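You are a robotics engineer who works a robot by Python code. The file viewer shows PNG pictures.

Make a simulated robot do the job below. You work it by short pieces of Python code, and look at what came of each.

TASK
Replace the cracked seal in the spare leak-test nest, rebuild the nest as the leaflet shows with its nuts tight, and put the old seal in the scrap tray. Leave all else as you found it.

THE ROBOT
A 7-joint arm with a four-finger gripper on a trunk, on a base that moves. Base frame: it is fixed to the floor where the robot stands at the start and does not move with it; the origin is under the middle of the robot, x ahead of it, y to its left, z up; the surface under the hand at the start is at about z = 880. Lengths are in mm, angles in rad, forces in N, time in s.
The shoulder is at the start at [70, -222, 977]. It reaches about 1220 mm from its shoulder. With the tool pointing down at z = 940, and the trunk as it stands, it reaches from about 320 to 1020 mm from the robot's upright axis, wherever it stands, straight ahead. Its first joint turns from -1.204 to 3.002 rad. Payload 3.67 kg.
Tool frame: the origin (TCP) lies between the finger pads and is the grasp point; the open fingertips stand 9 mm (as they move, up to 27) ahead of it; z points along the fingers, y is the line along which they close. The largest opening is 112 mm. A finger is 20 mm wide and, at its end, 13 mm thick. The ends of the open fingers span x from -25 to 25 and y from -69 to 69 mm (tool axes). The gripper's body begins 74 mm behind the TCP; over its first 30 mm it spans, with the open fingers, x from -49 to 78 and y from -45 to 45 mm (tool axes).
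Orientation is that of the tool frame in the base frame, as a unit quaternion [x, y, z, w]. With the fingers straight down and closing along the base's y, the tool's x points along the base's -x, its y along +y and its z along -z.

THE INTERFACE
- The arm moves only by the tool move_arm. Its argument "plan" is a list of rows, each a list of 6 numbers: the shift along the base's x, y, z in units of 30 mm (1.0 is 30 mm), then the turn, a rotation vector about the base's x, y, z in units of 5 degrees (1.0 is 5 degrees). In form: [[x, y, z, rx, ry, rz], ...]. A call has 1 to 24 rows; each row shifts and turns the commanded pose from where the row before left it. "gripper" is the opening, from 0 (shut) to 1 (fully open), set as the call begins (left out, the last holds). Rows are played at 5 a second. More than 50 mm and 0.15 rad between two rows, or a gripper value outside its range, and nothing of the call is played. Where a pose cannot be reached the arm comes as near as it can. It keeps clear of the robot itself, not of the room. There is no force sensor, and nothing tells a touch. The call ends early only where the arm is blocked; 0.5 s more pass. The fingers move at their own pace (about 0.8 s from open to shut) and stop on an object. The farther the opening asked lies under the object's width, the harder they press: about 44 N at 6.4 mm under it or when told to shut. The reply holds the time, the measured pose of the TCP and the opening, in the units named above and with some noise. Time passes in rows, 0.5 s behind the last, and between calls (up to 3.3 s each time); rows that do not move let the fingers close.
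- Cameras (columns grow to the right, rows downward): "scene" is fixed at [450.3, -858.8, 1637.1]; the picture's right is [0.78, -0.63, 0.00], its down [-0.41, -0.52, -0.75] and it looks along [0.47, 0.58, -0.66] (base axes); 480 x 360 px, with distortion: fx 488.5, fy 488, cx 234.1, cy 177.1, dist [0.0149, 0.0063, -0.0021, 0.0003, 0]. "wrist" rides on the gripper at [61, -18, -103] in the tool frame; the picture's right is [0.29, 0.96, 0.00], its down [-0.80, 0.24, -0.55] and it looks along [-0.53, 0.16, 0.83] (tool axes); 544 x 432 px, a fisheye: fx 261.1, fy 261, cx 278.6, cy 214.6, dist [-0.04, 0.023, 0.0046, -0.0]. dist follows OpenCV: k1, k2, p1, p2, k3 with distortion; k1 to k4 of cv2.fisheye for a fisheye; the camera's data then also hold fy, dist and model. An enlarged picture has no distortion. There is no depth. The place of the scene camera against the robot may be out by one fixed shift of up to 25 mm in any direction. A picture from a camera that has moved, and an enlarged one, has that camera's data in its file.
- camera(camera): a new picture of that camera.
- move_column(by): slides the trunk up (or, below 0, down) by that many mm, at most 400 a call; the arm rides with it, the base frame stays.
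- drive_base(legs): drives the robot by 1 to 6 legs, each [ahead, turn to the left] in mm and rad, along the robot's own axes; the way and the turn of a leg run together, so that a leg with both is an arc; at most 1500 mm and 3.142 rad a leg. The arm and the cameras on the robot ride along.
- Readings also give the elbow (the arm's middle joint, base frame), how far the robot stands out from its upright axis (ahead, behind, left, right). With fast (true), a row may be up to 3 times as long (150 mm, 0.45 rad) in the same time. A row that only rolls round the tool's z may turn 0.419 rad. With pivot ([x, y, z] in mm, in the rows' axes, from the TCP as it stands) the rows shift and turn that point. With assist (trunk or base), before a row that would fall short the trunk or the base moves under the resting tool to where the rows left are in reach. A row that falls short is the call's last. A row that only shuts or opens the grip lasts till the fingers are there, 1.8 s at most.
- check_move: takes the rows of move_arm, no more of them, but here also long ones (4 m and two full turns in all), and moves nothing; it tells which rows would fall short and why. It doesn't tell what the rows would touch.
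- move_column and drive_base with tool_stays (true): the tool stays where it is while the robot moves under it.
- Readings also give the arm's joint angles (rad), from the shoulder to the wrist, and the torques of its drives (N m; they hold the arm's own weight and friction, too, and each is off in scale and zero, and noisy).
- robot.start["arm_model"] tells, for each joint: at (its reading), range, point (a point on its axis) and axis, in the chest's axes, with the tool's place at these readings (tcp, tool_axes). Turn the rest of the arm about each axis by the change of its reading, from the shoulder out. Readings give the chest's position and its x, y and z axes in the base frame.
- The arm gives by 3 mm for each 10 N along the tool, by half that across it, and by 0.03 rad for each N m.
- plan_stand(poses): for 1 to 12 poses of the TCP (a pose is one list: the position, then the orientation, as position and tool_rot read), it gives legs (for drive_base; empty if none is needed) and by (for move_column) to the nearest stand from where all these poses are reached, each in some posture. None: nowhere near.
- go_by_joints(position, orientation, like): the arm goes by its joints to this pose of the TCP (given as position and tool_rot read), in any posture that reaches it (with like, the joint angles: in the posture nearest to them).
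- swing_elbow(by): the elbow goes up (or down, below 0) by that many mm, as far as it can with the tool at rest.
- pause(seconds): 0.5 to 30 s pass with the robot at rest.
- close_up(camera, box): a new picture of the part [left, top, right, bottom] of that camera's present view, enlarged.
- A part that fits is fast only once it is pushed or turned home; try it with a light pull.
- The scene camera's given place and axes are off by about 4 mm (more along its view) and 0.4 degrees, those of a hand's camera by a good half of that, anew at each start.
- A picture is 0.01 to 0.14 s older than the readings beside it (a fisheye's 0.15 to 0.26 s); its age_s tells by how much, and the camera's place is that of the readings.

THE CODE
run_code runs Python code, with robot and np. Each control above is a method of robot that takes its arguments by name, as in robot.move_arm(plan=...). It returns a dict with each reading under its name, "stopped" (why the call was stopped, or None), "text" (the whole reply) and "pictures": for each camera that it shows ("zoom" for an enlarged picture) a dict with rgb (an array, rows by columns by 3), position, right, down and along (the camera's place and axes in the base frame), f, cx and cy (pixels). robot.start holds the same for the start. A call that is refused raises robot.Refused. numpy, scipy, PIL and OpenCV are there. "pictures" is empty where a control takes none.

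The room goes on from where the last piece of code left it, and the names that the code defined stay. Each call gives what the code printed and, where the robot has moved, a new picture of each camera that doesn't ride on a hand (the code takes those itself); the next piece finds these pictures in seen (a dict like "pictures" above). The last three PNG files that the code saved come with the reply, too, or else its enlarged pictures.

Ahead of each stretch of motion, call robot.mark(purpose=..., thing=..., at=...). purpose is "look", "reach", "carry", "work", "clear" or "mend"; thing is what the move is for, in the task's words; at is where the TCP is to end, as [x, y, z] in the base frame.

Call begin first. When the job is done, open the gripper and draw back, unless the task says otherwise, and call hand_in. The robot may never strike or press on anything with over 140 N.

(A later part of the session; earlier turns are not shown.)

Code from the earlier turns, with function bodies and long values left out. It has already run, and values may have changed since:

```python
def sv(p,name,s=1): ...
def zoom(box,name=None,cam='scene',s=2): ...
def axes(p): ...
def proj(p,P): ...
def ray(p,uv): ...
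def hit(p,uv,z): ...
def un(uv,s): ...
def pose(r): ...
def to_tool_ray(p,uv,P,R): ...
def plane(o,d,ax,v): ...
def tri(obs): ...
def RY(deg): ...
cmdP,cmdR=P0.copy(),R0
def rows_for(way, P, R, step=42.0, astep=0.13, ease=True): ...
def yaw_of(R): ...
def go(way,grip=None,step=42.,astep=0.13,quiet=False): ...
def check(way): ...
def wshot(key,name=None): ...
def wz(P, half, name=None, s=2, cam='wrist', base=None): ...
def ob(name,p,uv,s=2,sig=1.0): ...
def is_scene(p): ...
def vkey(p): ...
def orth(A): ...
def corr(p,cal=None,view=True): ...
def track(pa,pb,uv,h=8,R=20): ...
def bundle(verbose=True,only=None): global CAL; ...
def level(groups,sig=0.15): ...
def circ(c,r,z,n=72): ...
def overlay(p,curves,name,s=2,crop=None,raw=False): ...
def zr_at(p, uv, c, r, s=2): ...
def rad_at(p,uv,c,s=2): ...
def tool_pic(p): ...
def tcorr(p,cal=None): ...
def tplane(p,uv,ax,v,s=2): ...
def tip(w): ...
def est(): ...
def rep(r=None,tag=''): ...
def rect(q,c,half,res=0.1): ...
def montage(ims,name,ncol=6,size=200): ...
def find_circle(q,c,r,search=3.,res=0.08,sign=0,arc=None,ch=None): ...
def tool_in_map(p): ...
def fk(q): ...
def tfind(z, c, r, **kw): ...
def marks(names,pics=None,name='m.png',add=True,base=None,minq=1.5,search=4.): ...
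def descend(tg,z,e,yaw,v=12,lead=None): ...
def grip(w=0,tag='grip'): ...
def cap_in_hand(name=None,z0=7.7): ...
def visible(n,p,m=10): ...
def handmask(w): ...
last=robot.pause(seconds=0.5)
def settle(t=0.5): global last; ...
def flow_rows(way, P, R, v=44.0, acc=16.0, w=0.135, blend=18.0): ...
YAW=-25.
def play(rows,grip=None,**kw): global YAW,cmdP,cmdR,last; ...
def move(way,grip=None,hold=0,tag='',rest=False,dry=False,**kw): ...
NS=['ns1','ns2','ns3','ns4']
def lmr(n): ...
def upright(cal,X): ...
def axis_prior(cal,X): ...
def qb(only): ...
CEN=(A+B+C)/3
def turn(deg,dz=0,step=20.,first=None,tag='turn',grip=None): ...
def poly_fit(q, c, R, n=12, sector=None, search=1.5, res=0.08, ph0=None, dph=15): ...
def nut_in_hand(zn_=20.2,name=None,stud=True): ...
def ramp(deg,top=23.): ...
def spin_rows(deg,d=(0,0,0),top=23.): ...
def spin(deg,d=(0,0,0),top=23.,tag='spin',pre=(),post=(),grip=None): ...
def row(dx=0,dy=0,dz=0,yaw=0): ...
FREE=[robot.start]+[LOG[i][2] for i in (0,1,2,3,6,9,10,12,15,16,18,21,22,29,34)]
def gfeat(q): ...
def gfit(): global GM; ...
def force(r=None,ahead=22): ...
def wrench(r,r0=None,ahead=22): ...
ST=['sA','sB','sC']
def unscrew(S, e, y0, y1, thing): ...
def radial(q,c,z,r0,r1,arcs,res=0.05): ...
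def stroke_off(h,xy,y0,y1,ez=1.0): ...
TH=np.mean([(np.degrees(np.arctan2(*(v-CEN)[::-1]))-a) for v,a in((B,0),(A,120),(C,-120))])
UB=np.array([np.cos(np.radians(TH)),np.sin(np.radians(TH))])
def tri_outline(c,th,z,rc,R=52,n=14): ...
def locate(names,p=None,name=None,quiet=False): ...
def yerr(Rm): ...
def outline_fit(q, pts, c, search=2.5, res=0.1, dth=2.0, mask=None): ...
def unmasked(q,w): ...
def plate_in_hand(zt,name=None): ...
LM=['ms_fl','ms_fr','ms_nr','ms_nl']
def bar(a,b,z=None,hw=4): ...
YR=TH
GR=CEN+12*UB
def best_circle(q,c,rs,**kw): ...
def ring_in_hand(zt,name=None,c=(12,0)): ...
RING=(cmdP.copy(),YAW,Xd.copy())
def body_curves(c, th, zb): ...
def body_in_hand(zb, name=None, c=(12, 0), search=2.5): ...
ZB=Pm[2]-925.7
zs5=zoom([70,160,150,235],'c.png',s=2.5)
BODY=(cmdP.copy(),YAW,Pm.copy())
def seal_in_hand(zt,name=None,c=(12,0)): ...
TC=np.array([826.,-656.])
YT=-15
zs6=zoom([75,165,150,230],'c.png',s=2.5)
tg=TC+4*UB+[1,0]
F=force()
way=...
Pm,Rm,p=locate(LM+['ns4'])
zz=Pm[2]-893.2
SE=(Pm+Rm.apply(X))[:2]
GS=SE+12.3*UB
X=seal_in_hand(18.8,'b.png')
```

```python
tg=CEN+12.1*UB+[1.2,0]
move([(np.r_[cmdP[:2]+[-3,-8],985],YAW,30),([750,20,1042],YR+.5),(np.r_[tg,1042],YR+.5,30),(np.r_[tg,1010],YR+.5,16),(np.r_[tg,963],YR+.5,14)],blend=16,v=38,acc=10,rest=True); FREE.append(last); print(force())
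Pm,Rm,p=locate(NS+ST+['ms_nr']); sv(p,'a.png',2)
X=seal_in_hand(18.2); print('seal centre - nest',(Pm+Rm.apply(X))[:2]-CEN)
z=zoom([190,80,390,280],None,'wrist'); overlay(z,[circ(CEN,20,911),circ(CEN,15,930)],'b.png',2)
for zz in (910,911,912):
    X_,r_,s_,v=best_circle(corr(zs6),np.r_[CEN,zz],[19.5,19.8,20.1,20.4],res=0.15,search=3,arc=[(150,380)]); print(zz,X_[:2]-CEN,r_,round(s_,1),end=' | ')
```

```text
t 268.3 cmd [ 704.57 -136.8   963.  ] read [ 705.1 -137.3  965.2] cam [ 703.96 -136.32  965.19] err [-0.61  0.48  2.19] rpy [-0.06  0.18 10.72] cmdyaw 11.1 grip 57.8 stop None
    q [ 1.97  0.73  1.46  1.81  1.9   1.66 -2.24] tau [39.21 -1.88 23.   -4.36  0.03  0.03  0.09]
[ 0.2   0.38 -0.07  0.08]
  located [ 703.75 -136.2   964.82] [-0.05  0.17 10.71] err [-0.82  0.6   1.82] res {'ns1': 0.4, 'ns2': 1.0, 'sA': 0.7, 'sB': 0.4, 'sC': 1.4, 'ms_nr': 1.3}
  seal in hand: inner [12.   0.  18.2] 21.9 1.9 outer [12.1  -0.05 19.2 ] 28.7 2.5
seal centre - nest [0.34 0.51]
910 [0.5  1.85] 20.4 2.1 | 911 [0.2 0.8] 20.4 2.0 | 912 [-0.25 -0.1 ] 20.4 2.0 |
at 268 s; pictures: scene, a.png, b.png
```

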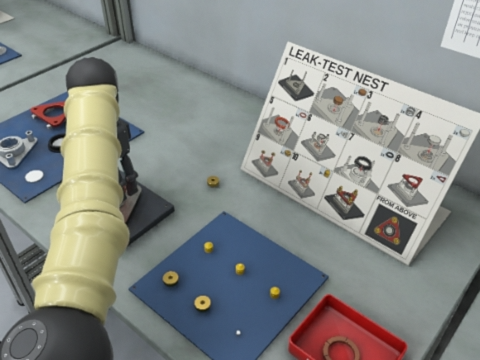

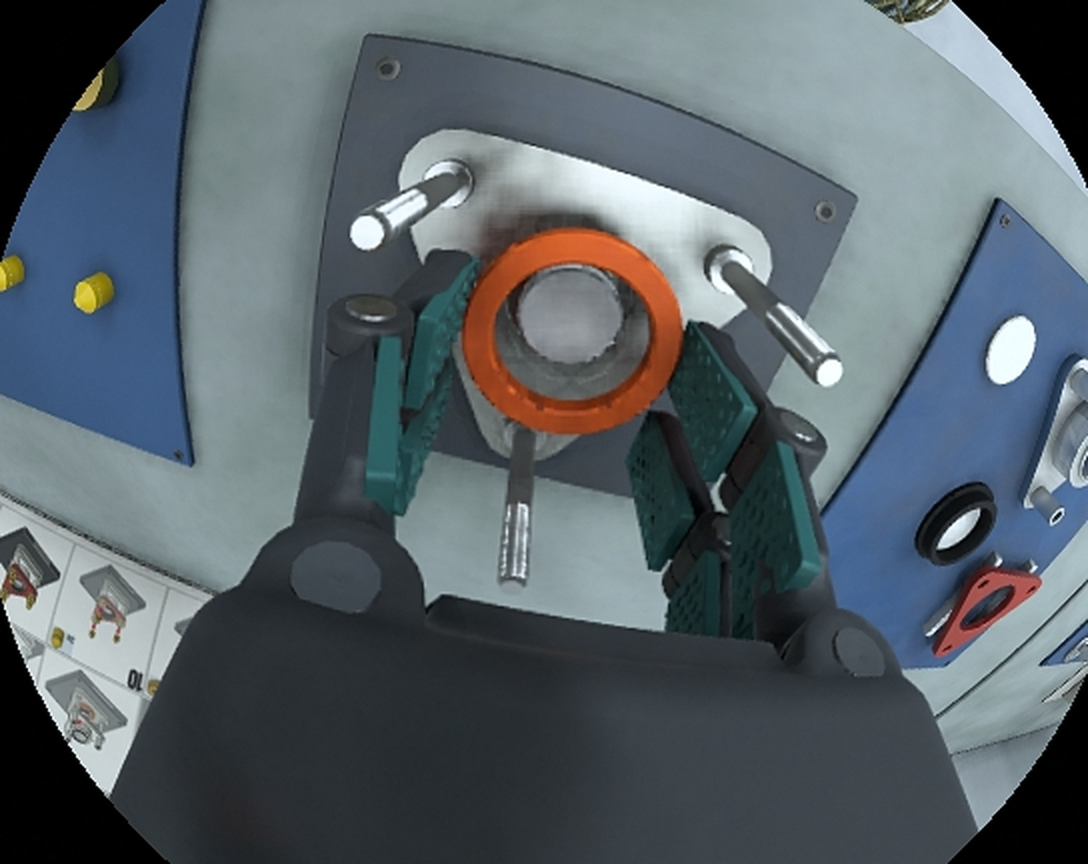

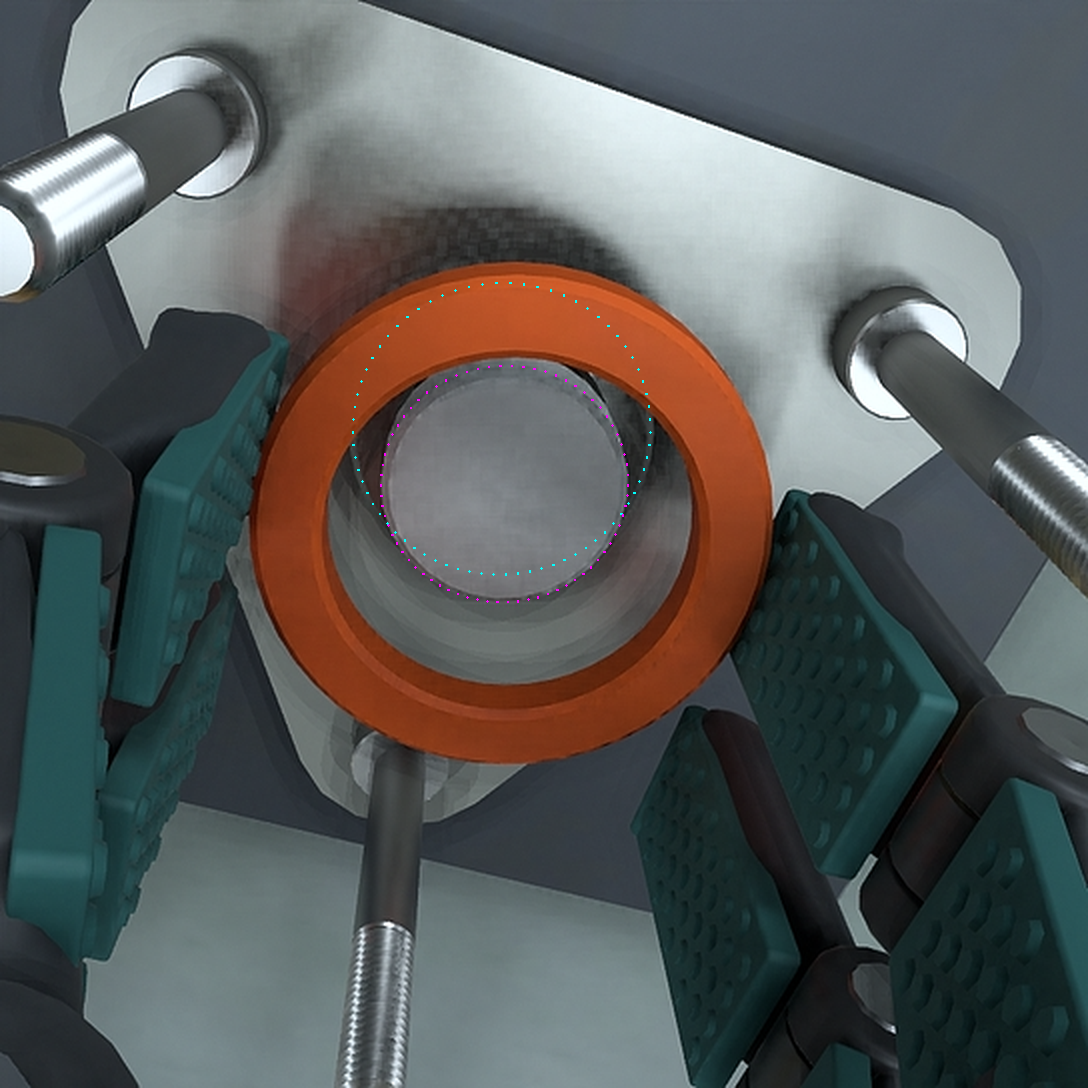

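```python
d=CEN-(Pm+Rm.apply(X))[:2]; ez=(Pm-cmdP)[2]; xy=cmdP[:2]+d
move([(np.r_[xy,952],YAW,8),(np.r_[xy,940-ez],YAW,8),(np.r_[xy,934.6-ez],YAW,2.5)],blend=2,rest=True); print(force())
Pm,Rm,p=locate(NS+ST+['ms_nr']); X=seal_in_hand(18.2,'b.png'); S_=Pm+Rm.apply(X); print('seal centre - nest',S_[:2]-CEN,'top',S_[2]+1)
```

```text
t 270.3 cmd [ 704.23 -137.31  932.78] read [ 702.8 -137.5  935.4] cam [ 703.13 -137.49  935.53] err [-1.11 -0.18  2.75] rpy [-0.02  0.25 10.72] cmdyaw 11.1 grip 57.8 stop None
    q [ 1.94  0.74  1.44  1.84  1.87  1.62 -2.24] tau [38.26 -1.52 21.9  -3.67 -0.25  0.2  -0.09]
[-0.42  1.43  1.91 -0.11]
  located [ 702.37 -137.08  935.65] [-0.05  0.15 10.73] err [-1.87  0.22  2.87] res {'ns1': 0.5, 'ns2': 1.0, 'ns3': 0.9, 'sA': 0.5, 'sC': 1.7, 'ms_nr': 1.1}
  seal in hand: inner [11.88  0.   18.2 ] 21.9 1.9 outer [12.1  -0.05 19.2 ] 28.7 2.3
seal centre - nest [-1.04 -0.38] top 917.4868340553028
at 270 s; pictures: scene, b.png
```

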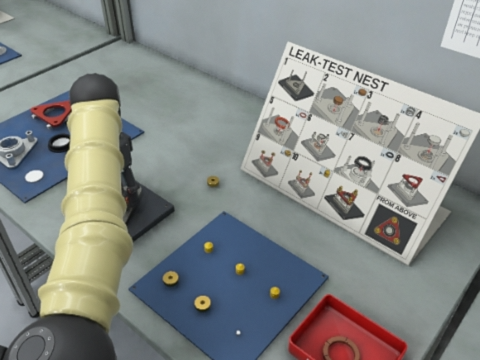

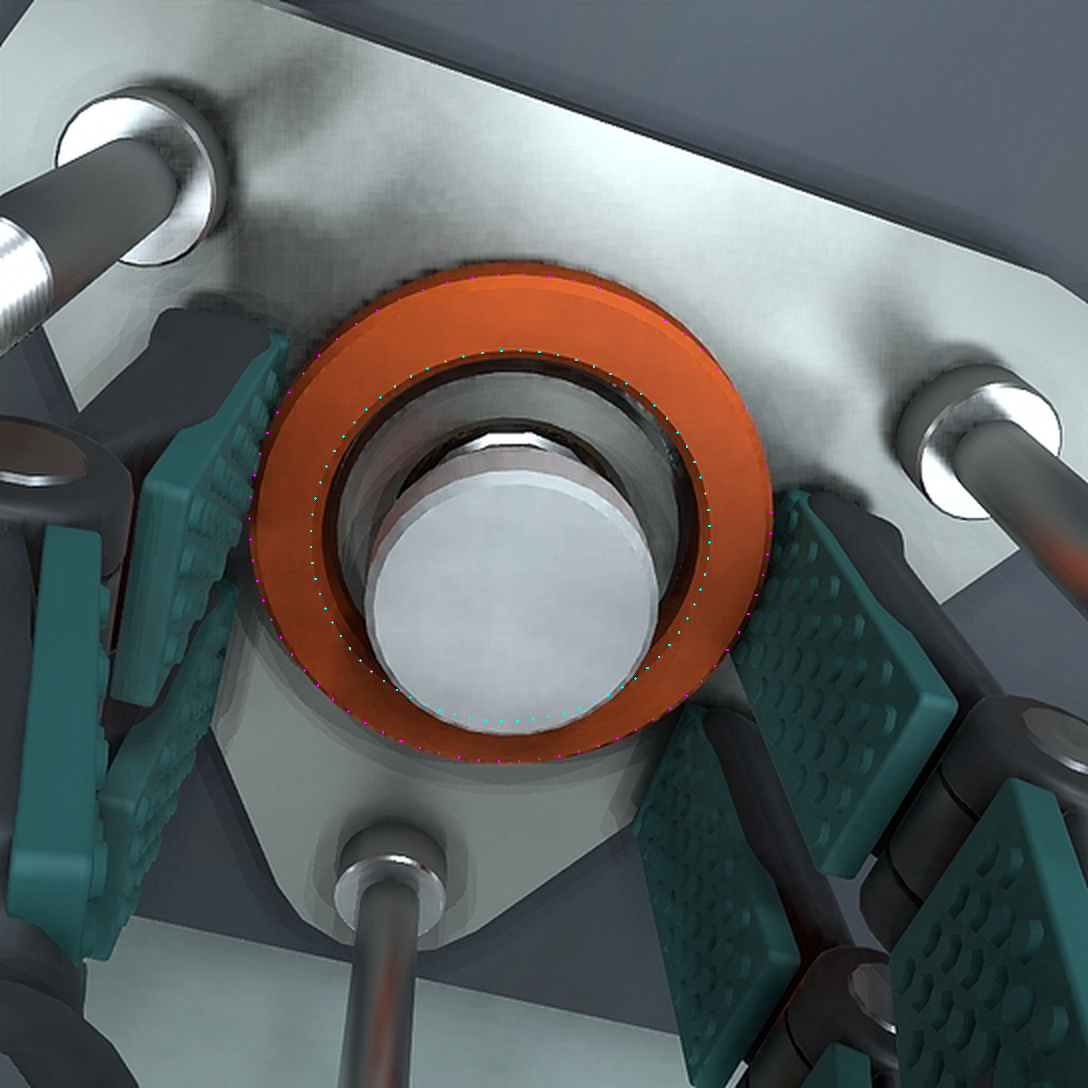

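```python
robot.mark(purpose='work',thing='new seal',at=[*(CEN+12.1*UB),935])
play([row(0.9,0.3,0),row(0.1,0,-1.0)]); settle(); rep(); print(force())
Pm,Rm,p=locate(NS+ST+['ms_nr']); X=seal_in_hand(18.2); S_=Pm+Rm.apply(X); print('seal centre - nest',S_[:2]-CEN,'top',S_[2]+1)
```

```text
t 271.3 cmd [ 705.23 -137.01  931.78] read [ 703.  -137.4  935.4] cam [ 703.34 -137.34  935.47] err [-1.9  -0.33  3.68] rpy [-0.03  0.3  10.71] cmdyaw 11.1 grip 57.8 stop None
    q [ 1.94  0.74  1.44  1.84  1.87  1.62 -2.24] tau [37.29 -2.56 21.67 -4.18 -0.28 -0.37  0.09]
[-1.72 -0.59  3.34  0.07]
  located [ 702.52 -137.    935.66] [-0.07  0.2  10.71] err [-2.71  0.01  3.88] res {'ns1': 1.2, 'ns2': 0.9, 'ns3': 1.2, 'sA': 0.8, 'sC': 1.4, 'ms_nr': 1.7}
  seal in hand: inner [11.88  0.   18.2 ] 21.9 1.9 outer [12.1  -0.05 19.2 ] 28.7 2.3
seal centre - nest [-0.9 -0.3] top 917.4979350910022
at 271 s; pictures: scene, 696_zoom.png, 697_zoom.png, 698_zoom.png
```

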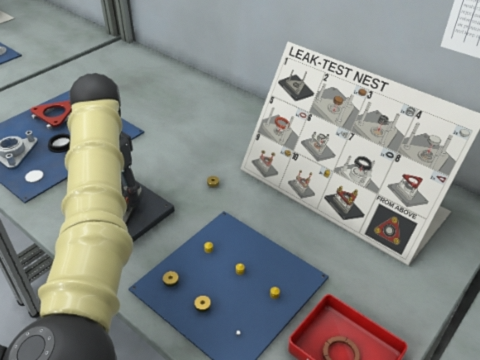

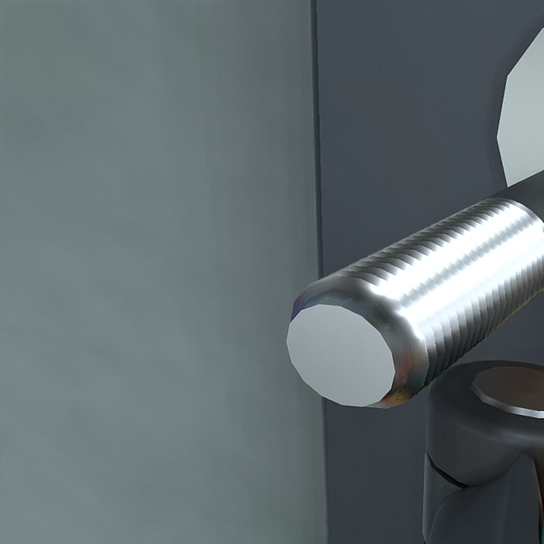

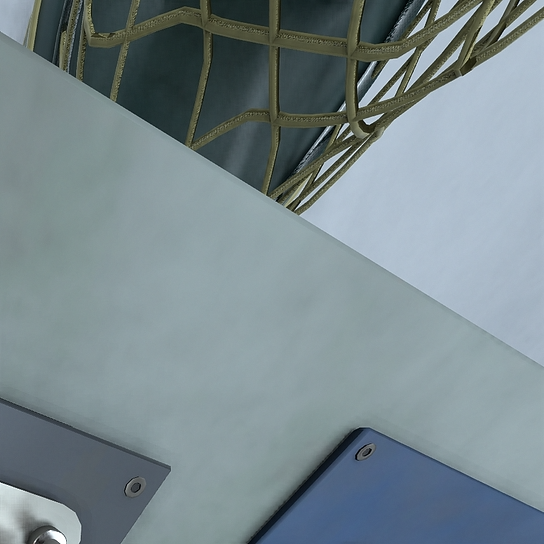

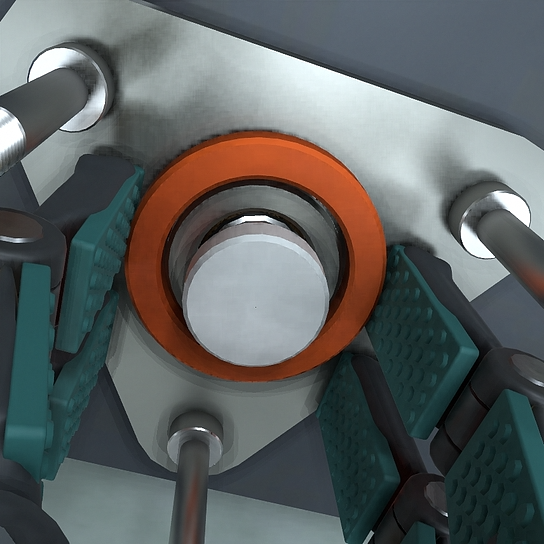

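```python
robot.mark(purpose='clear',thing='new seal',at=[*cmdP[:2],1035])
play([row(-0.5,0,1.5),row()],grip=68)
zA=zoom([190,80,390,280],None,'wrist')
robot.mark(purpose='reach',thing='nest body',at=[*BODY[2][:2],920])
tg=BODY[0][:2]
move([(np.r_[cmdP[:2],1042],YAW,20),(np.r_[cmdP[:2]+[-35,130],1035],YAW),(np.r_[tg,1005],YAW),(np.r_[tg,960],YAW,20)],blend=20,grip=72,rest=True); FREE.append(last)
Pm,Rm,p=locate(LM+['ns1','ns4']); sv(p,'a.png',2)
zs7=zoom([70,160,150,235],None); overlay(zs7,[circ(CEN,29,916.3),circ(CEN,29,909.5),circ(CEN,15,930)],'c.png',2.5)
for zz in (915.5,916.5):
    for pp in (zs7,zs5): X_,r_,s_,v=best_circle(corr(pp),np.r_[CEN,zz],[29],res=0.15,search=3); print(zz,X_[:2]-CEN,r_,round(s_,1),end=' | ')
print()
zb=Pm[2]-(BODY[2][2]-ZB); c_,t_=body_in_hand(zb,'b.png'); print(Pm+Rm.apply(np.r_[c_,zb]))
```

```text
t 276.4 cmd [608.38 190.32 960.  ] read [607.6 191.4 961.7] cam [606.8  190.3  962.13] err [-1.58 -0.02  2.13] rpy [-0.04 -0.13 10.71] cmdyaw 11.1 grip 71.5 stop None
    q [ 2.01  0.2   1.49  1.72  1.99  1.51 -1.83] tau [39.92  8.35 22.93 -5.8   0.01 -0.01  0.11]
  located [606.39 190.59 959.7 ] [-0.09 -0.12 10.63] err [-2.    0.27 -0.3 ] res {'ms_nr': 4.1, 'ms_nl': 0.5, 'ns4': 0.7}
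915.5 [-0.6   0.45] 29 2.1 | 915.5 [0.45 0.6 ] 29 2.1 | 916.5 [-0.9 -0.6] 29 2.1 | 916.5 [ 0.15 -0.45] 29 2.1 | 
  body in hand: centre [12.  -0.3] turn 0.1 score 7.0
[594.81 188.   892.3 ]
at 276 s; pictures: scene, a.png, c.png, b.png
```

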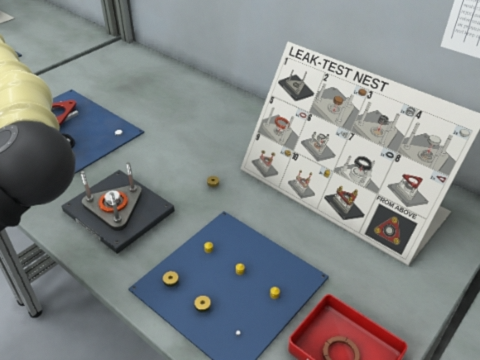

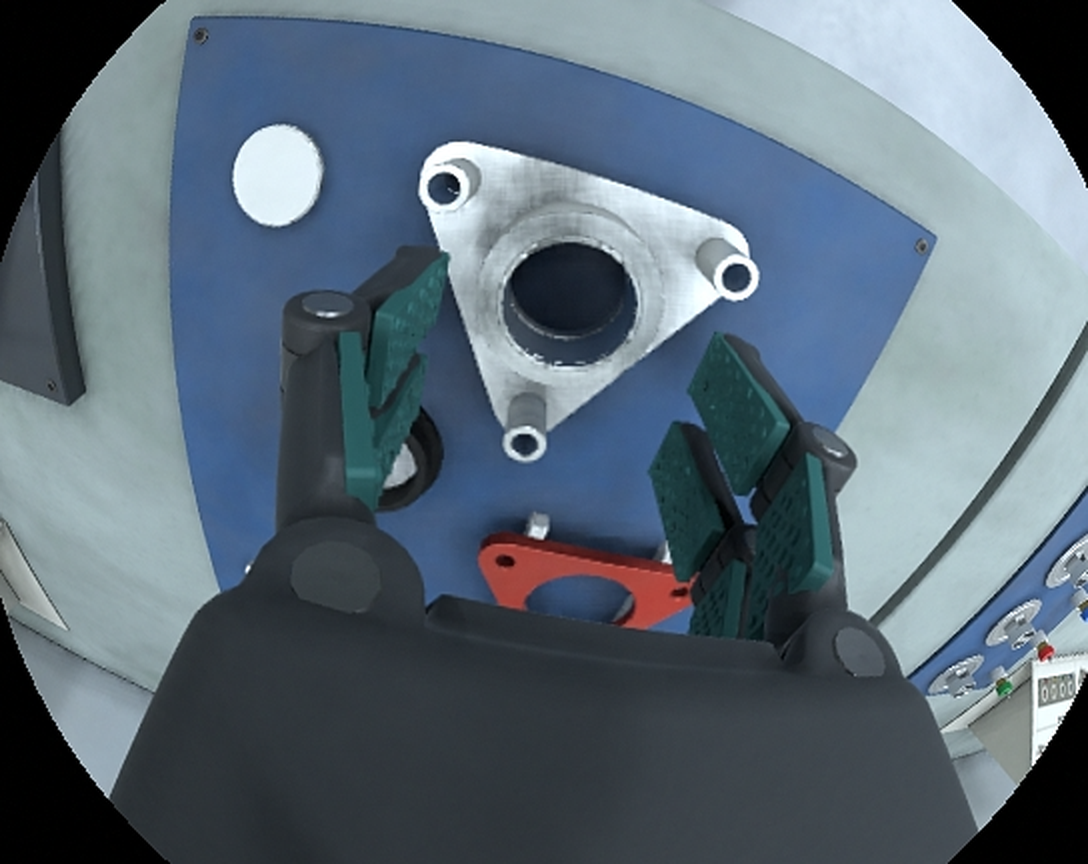

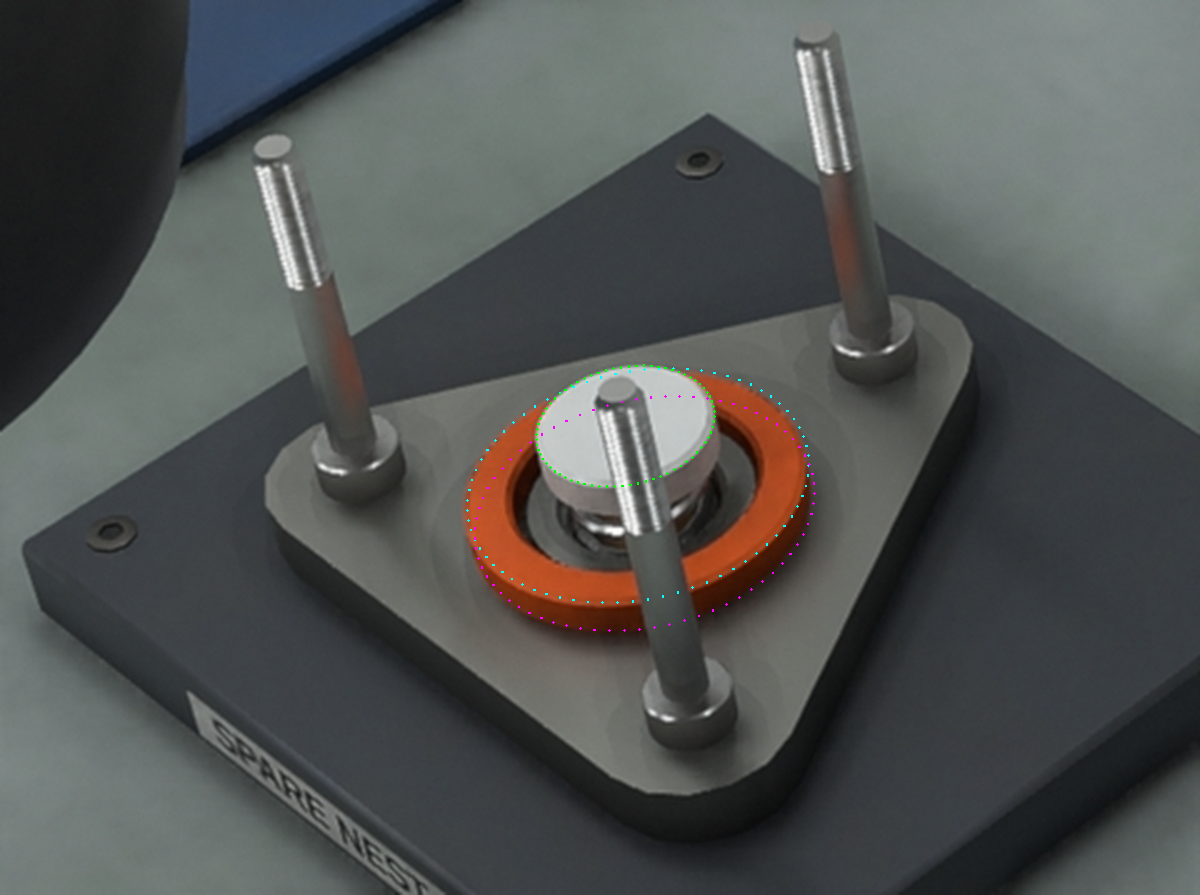

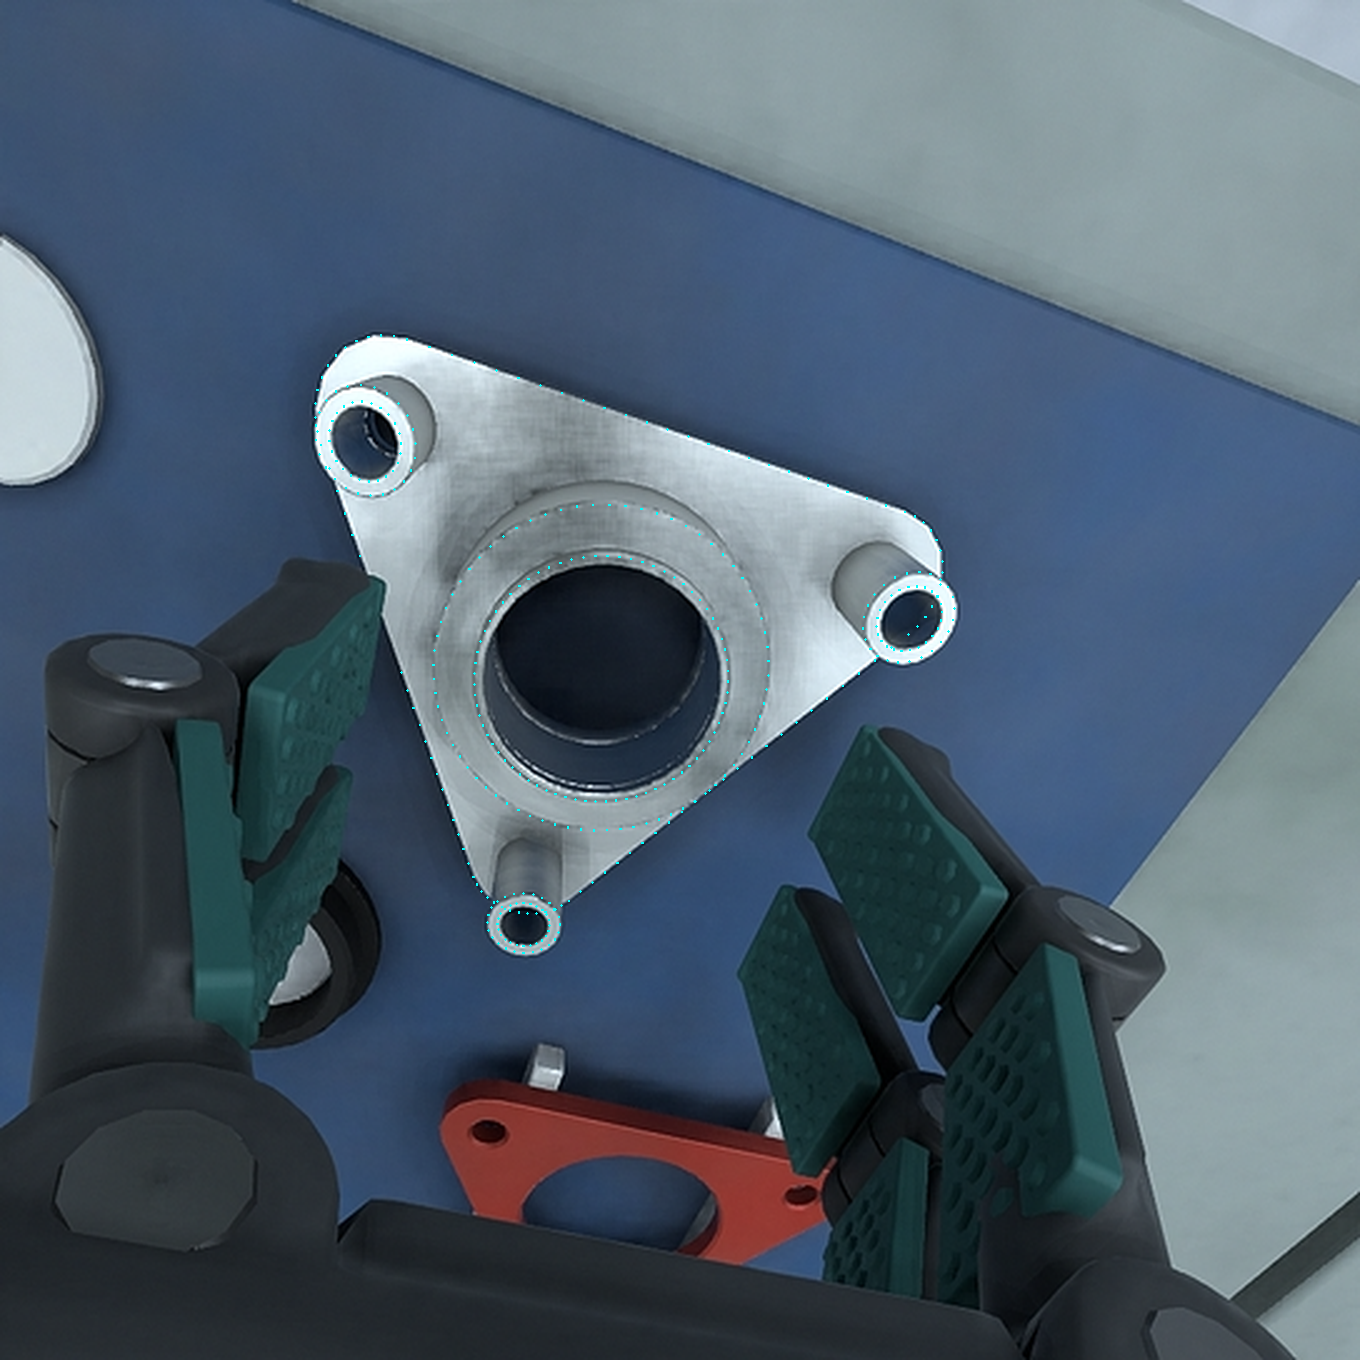

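```python
d=Rm.apply(np.r_[c_-[12.3,0],0])[:2]; xy=cmdP[:2]+d
move([(np.r_[xy,950],YAW,12),(np.r_[xy,919.6],YAW,10)],blend=3); print(force())
grip(0); 
best=[]
def body_z(zs_,c=(12.3,0)):
    z=zoom([150,50,440,300],None,'wrist'); q=tcorr(z); c=np.array(c,float); out=[]
    for zb in zs_:
        cv=body_curves(c,180,0)
        for a in cv: a[:,2]=zb-a[:,2]
        x,s,P=outline_fit(q,cv,c,mask=unmasked(q,last['grip_width']),search=1.6,dth=1); out.append((round(s,2),zb,c+x[:2],round(x[2],2)))
    return out
for o in body_z([26.7,27.7,28.7,29.7]): print(o)
robot.mark(purpose='carry',thing='nest body',at=[*GR,954])
tg=CEN+12.4*UB+[1.3,0]
move([(np.r_[cmdP[:2],975],YAW,22),(np.r_[cmdP[:2]+[40,-130],1048],YAW),(np.r_[tg,1052],YAW,28),(np.r_[tg,1028],YAW,12)],blend=18,v=36,acc=10,rest=True); print(force())
Pm,Rm,p=locate(NS+['ms_nr','ms_fr','rs_fl']); sv(p,'a.png',2)
for o in body_z([26.7,27.7,28.7,29.7]): print(o)
```

```text
t 277.7 cmd [608.73 190.08 919.6 ] read [608.  189.4 920.7] cam [607.87 189.92 920.63] err [-0.86 -0.16  1.03] rpy [ 0.12 -0.17 10.64] cmdyaw 11.1 grip 71.5 stop None
    q [ 1.97  0.2   1.46  1.75  1.95  1.47 -1.81] tau [41.57  7.33 23.29 -5.52 -0.08 -0.06  0.15]
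[-0.22  0.   -1.3   0.12]
grip width 58.2 wrench [-0.27  0.11 -2.42  0.08]
(np.float32(6.98), 26.7, array([12.7,  0.2]), np.float64(-0.0))
(np.float32(6.6), 27.7, array([12.5,  0.3]), np.float64(0.1))
(np.float32(6.27), 28.7, array([13.1,  0.1]), np.float64(-1.1))
(np.float32(6.3), 29.7, array([12.5, -0.5]), np.float64(-0.4))
 t 283.2 cmd [ 704.97 -136.74 1028.  ] read [ 704.7 -138.8 1028.9] cam [ 703.98 -136.89 1029.33] err [-0.99 -0.15  1.33] rpy [ 0.24 -0.14 10.63] cmdyaw 11.1 grip 58.2 stop None
    q [ 2.04  0.71  1.49  1.76  1.96  1.72 -2.27] tau [40.33 -3.31 23.72 -5.79 -0.08 -0.02  0.03]
[-0.26  0.25 -2.52  0.01]
  located [ 703.95 -137.13 1028.99] [ 0.19 -0.18 10.66] err [-1.02 -0.39  0.99] res {'ns1': 0.8, 'ns2': 0.5, 'ms_nr': 0.8, 'rs_fl': 0.7}
(np.float32(6.38), 26.7, array([12.7,  0.2]), np.float64(0.1))
(np.float32(6.06), 27.7, array([12.6,  0.3]), np.float64(0.2))
(np.float32(6.04), 28.7, array([13. ,  0.1]), np.float64(-1.0))
(np.float32(6.08), 29.7, array([12.5, -0.4]), np.float64(-0.3))
at 283 s; pictures: scene, a.png
```

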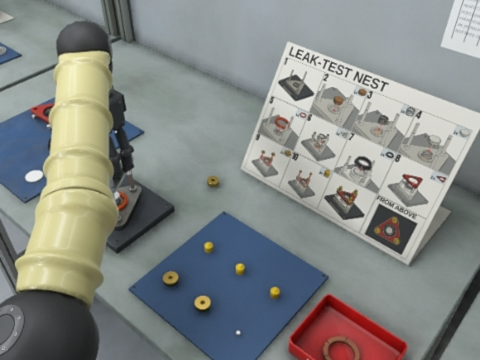

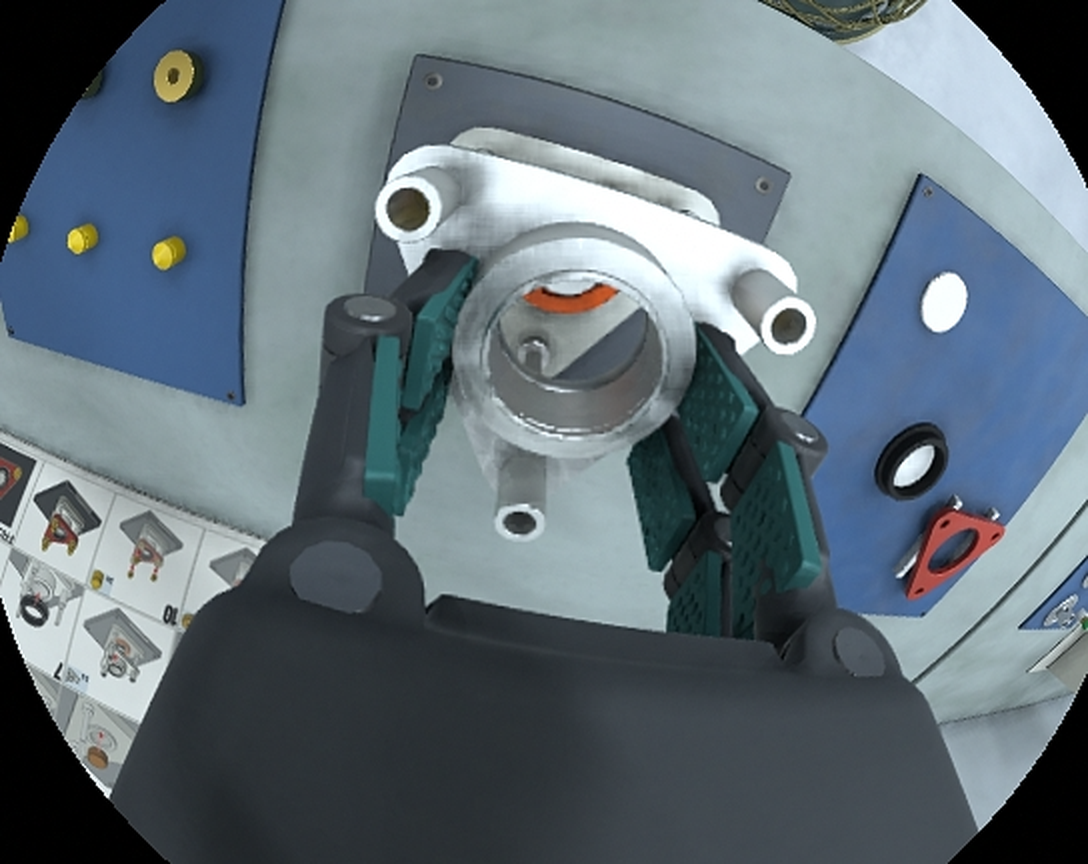

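```python
c=(Pm+Rm.apply([12.6,0.3,35]))[:2]; print(c-CEN, 'turn',yaw_of(Rm)[2]-0.2-TH); ez=(Pm-cmdP)[2]
xy=cmdP[:2]+CEN-c; y=YAW-(yaw_of(Rm)[2]-0.2-TH)
move([(np.r_[xy,1024-ez],y,4),(np.r_[xy,1011-ez],y,3)],blend=1); F=force(); print(F)
assert F[2]<3,F
move([(np.r_[xy,975-ez],y,9),(np.r_[xy,958-ez],y,6),(np.r_[xy,952.3-ez],y,2.5)],blend=1,rest=True); F=force(); print(F)
Pm,Rm,p=locate(NS+ST+['ms_nr']); c_,t_=body_in_hand(27.7,'b.png'); print('body - nest',Pm+Rm.apply(np.r_[c_,27.7])-np.r_[CEN,925.7])
```

```text
[ 0.11 -0.01] turn -0.15818017905490223
 t 284.8 cmd [ 704.86 -136.74 1010.01] read [ 705.3 -137.6 1011. ] cam [ 704.6  -137.04 1011.5 ] err [-0.26 -0.3   1.48] rpy [ 0.18 -0.13 10.58] cmdyaw 11.3 grip 58.2 stop None
    q [ 2.01  0.72  1.49  1.77  1.94  1.71 -2.26] tau [39.55 -2.45 23.81 -5.46  0.06  0.    0.05]
[ 0.17  0.24 -1.69  0.04]
 t 287.5 cmd [ 704.86 -136.74  951.31] read [ 704.4 -137.2  953. ] cam [ 704.68 -136.47  953.34] err [-0.17  0.27  2.02] rpy [ 0.22 -0.15 10.67] cmdyaw 11.3 grip 58.2 stop None
    q [ 1.96  0.74  1.46  1.83  1.89  1.64 -2.24] tau [39.39 -1.62 24.   -4.24  0.06  0.13  0.1 ]
[ 0.57  0.68 -1.13  0.08]
  located [ 703.28 -136.6   952.87] [ 0.19 -0.13 10.67] err [-1.57  0.13  1.55] res {'ns1': 0.5, 'ns2': 1.2, 'sA': 0.6, 'sC': 1.7, 'ms_nr': 0.9}
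  body in hand: centre [12.7  0.2] turn 0.3 score 6.1
body - nest [-0.67  0.37 -0.56]
at 287 s; pictures: scene, b.png
```

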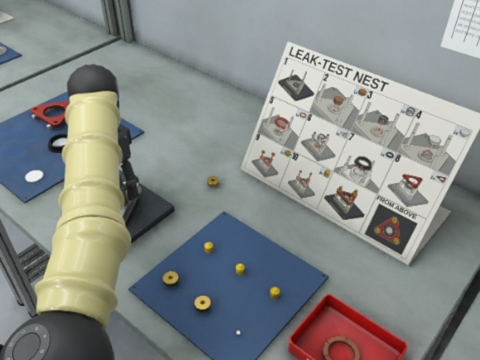

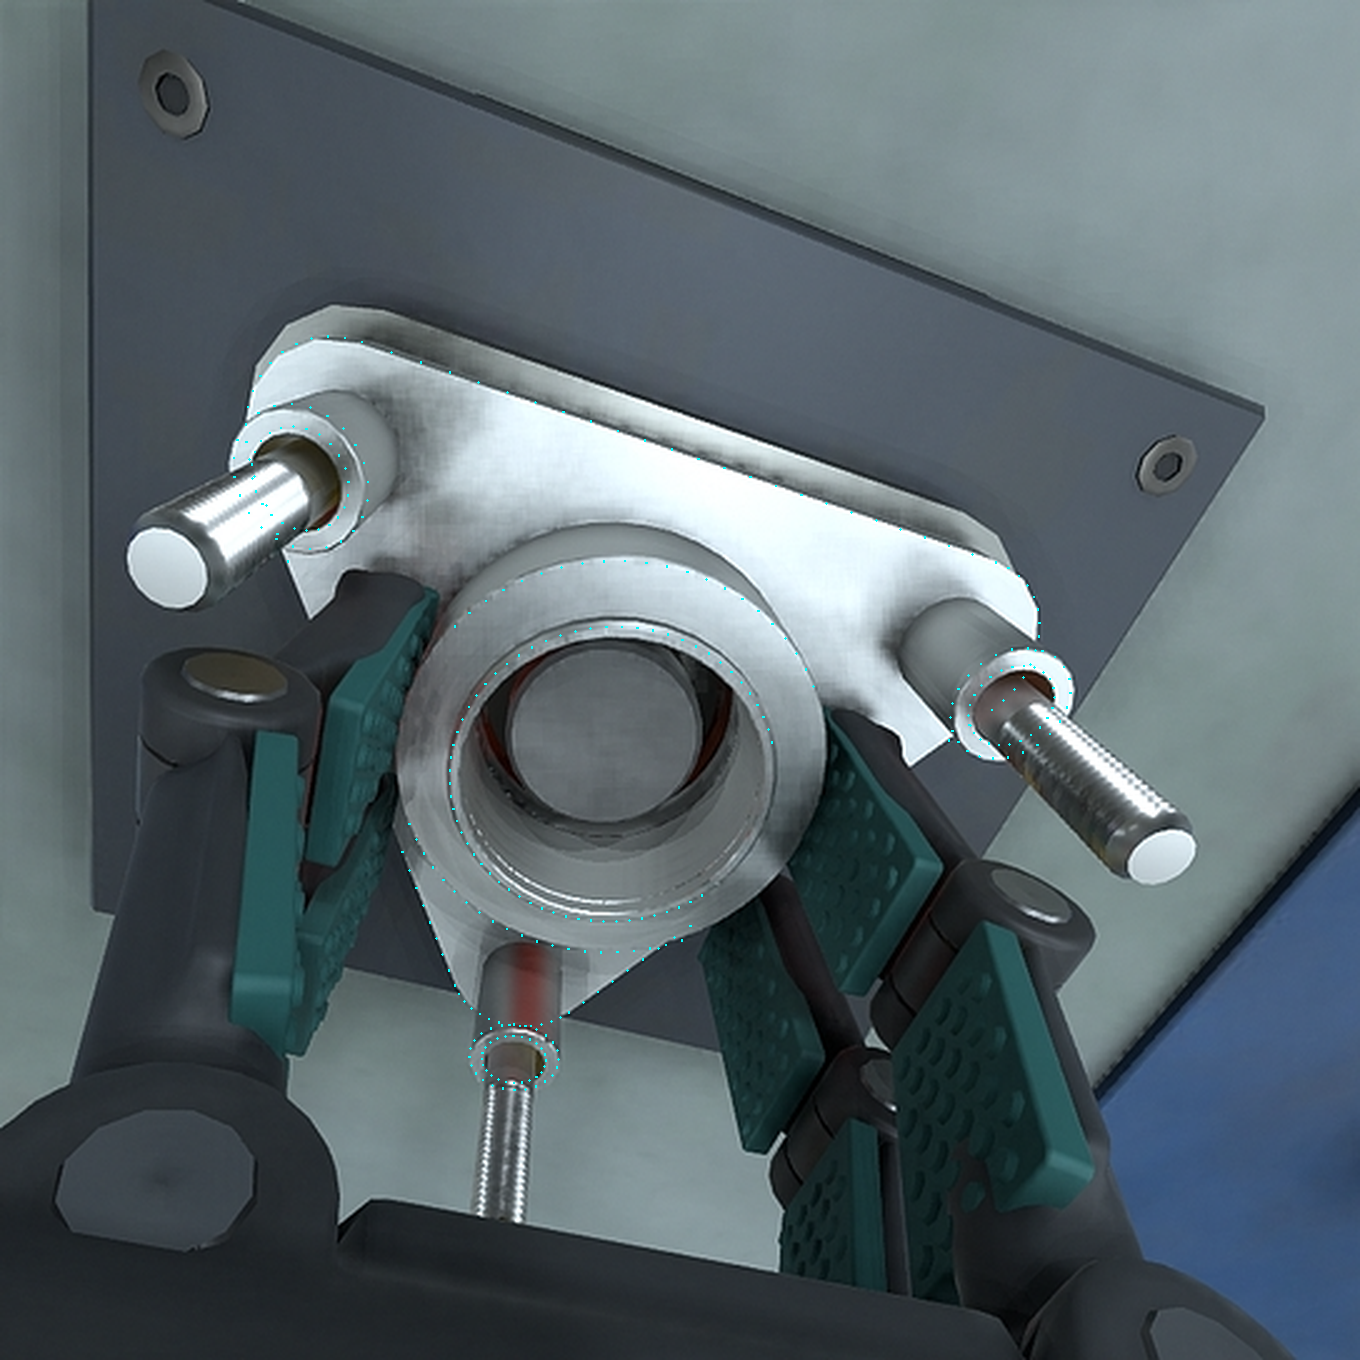

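```python
robot.mark(purpose='work',thing='nest body',at=[*GR,952.5])
play([row(0.6,-0.3,-0.8),row(0,0,-1.7)]); settle(); print(force())
Pm,Rm,p=locate(NS+ST+['ms_nr']); c_,t_=body_in_hand(27.7); BD=Pm+Rm.apply(np.r_[c_,27.7]); print('body - nest',BD-np.r_[CEN,925.7])
assert force()[2]>2
robot.mark(purpose='clear',thing='nest body',at=[*cmdP[:2],1035])
play([row(0,0,2),row()],grip=70)
tg=RING[2][:2]+10.5*UB
robot.mark(purpose='reach',thing='black ring',at=[*tg,915])
move([(np.r_[cmdP[:2],1040],YAW,22),(np.r_[cmdP[:2]+[2,130],1030],YAW),(np.r_[tg+[1,0],985],YAW),(np.r_[tg+[1,0],945],YAW,20)],blend=20,grip=70,rest=True); FREE.append(last)
Pm,Rm,p=locate(LM+['ns1','ns4']); sv(p,'a.png',2)
zt=Pm[2]-898.3; X=ring_in_hand(zt,'b.png',c=(10.5,0)); print(Pm+Rm.apply(X),RING[2])
zs8=zoom([70,160,150,235],'c.png',s=2.5)
```

```text
[-0.25 -1.03  4.15  0.01]
  located [ 703.85 -136.68  952.8 ] [ 0.16 -0.01 10.67] err [-1.61  0.35  3.98] res {'ns1': 0.8, 'ns2': 1.6, 'sA': 0.8, 'sC': 1.7, 'ms_nr': 1.1}
  body in hand: centre [12.7  0.2] turn 0.1 score 6.2
body - nest [-0.16  0.27 -0.6 ]
 t 293.0 cmd [710.65 148.33 945.  ] read [711.3 147.8 946.3] cam [710.32 147.02 946.33] err [-0.33 -1.3   1.33] rpy [ 0.15  0.02 10.65] cmdyaw 11.3 grip 69.5 stop None
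    q [ 1.94  0.23  1.47  1.56  1.93  1.56 -2.02] tau [44.75  6.74 23.1  -4.94 -0.11 -0.05  0.06]
  located [710.05 147.72 945.54] [ 0.21  0.04 10.65] err [-0.6  -0.6   0.54] res {'ns4': 0.3}
  ring in hand [11.36  0.74 47.24] 23.2 1.9
[698.69 146.51 898.31] [699.33 146.39 887.58]
at 293 s; pictures: scene, a.png, b.png, c.png
```

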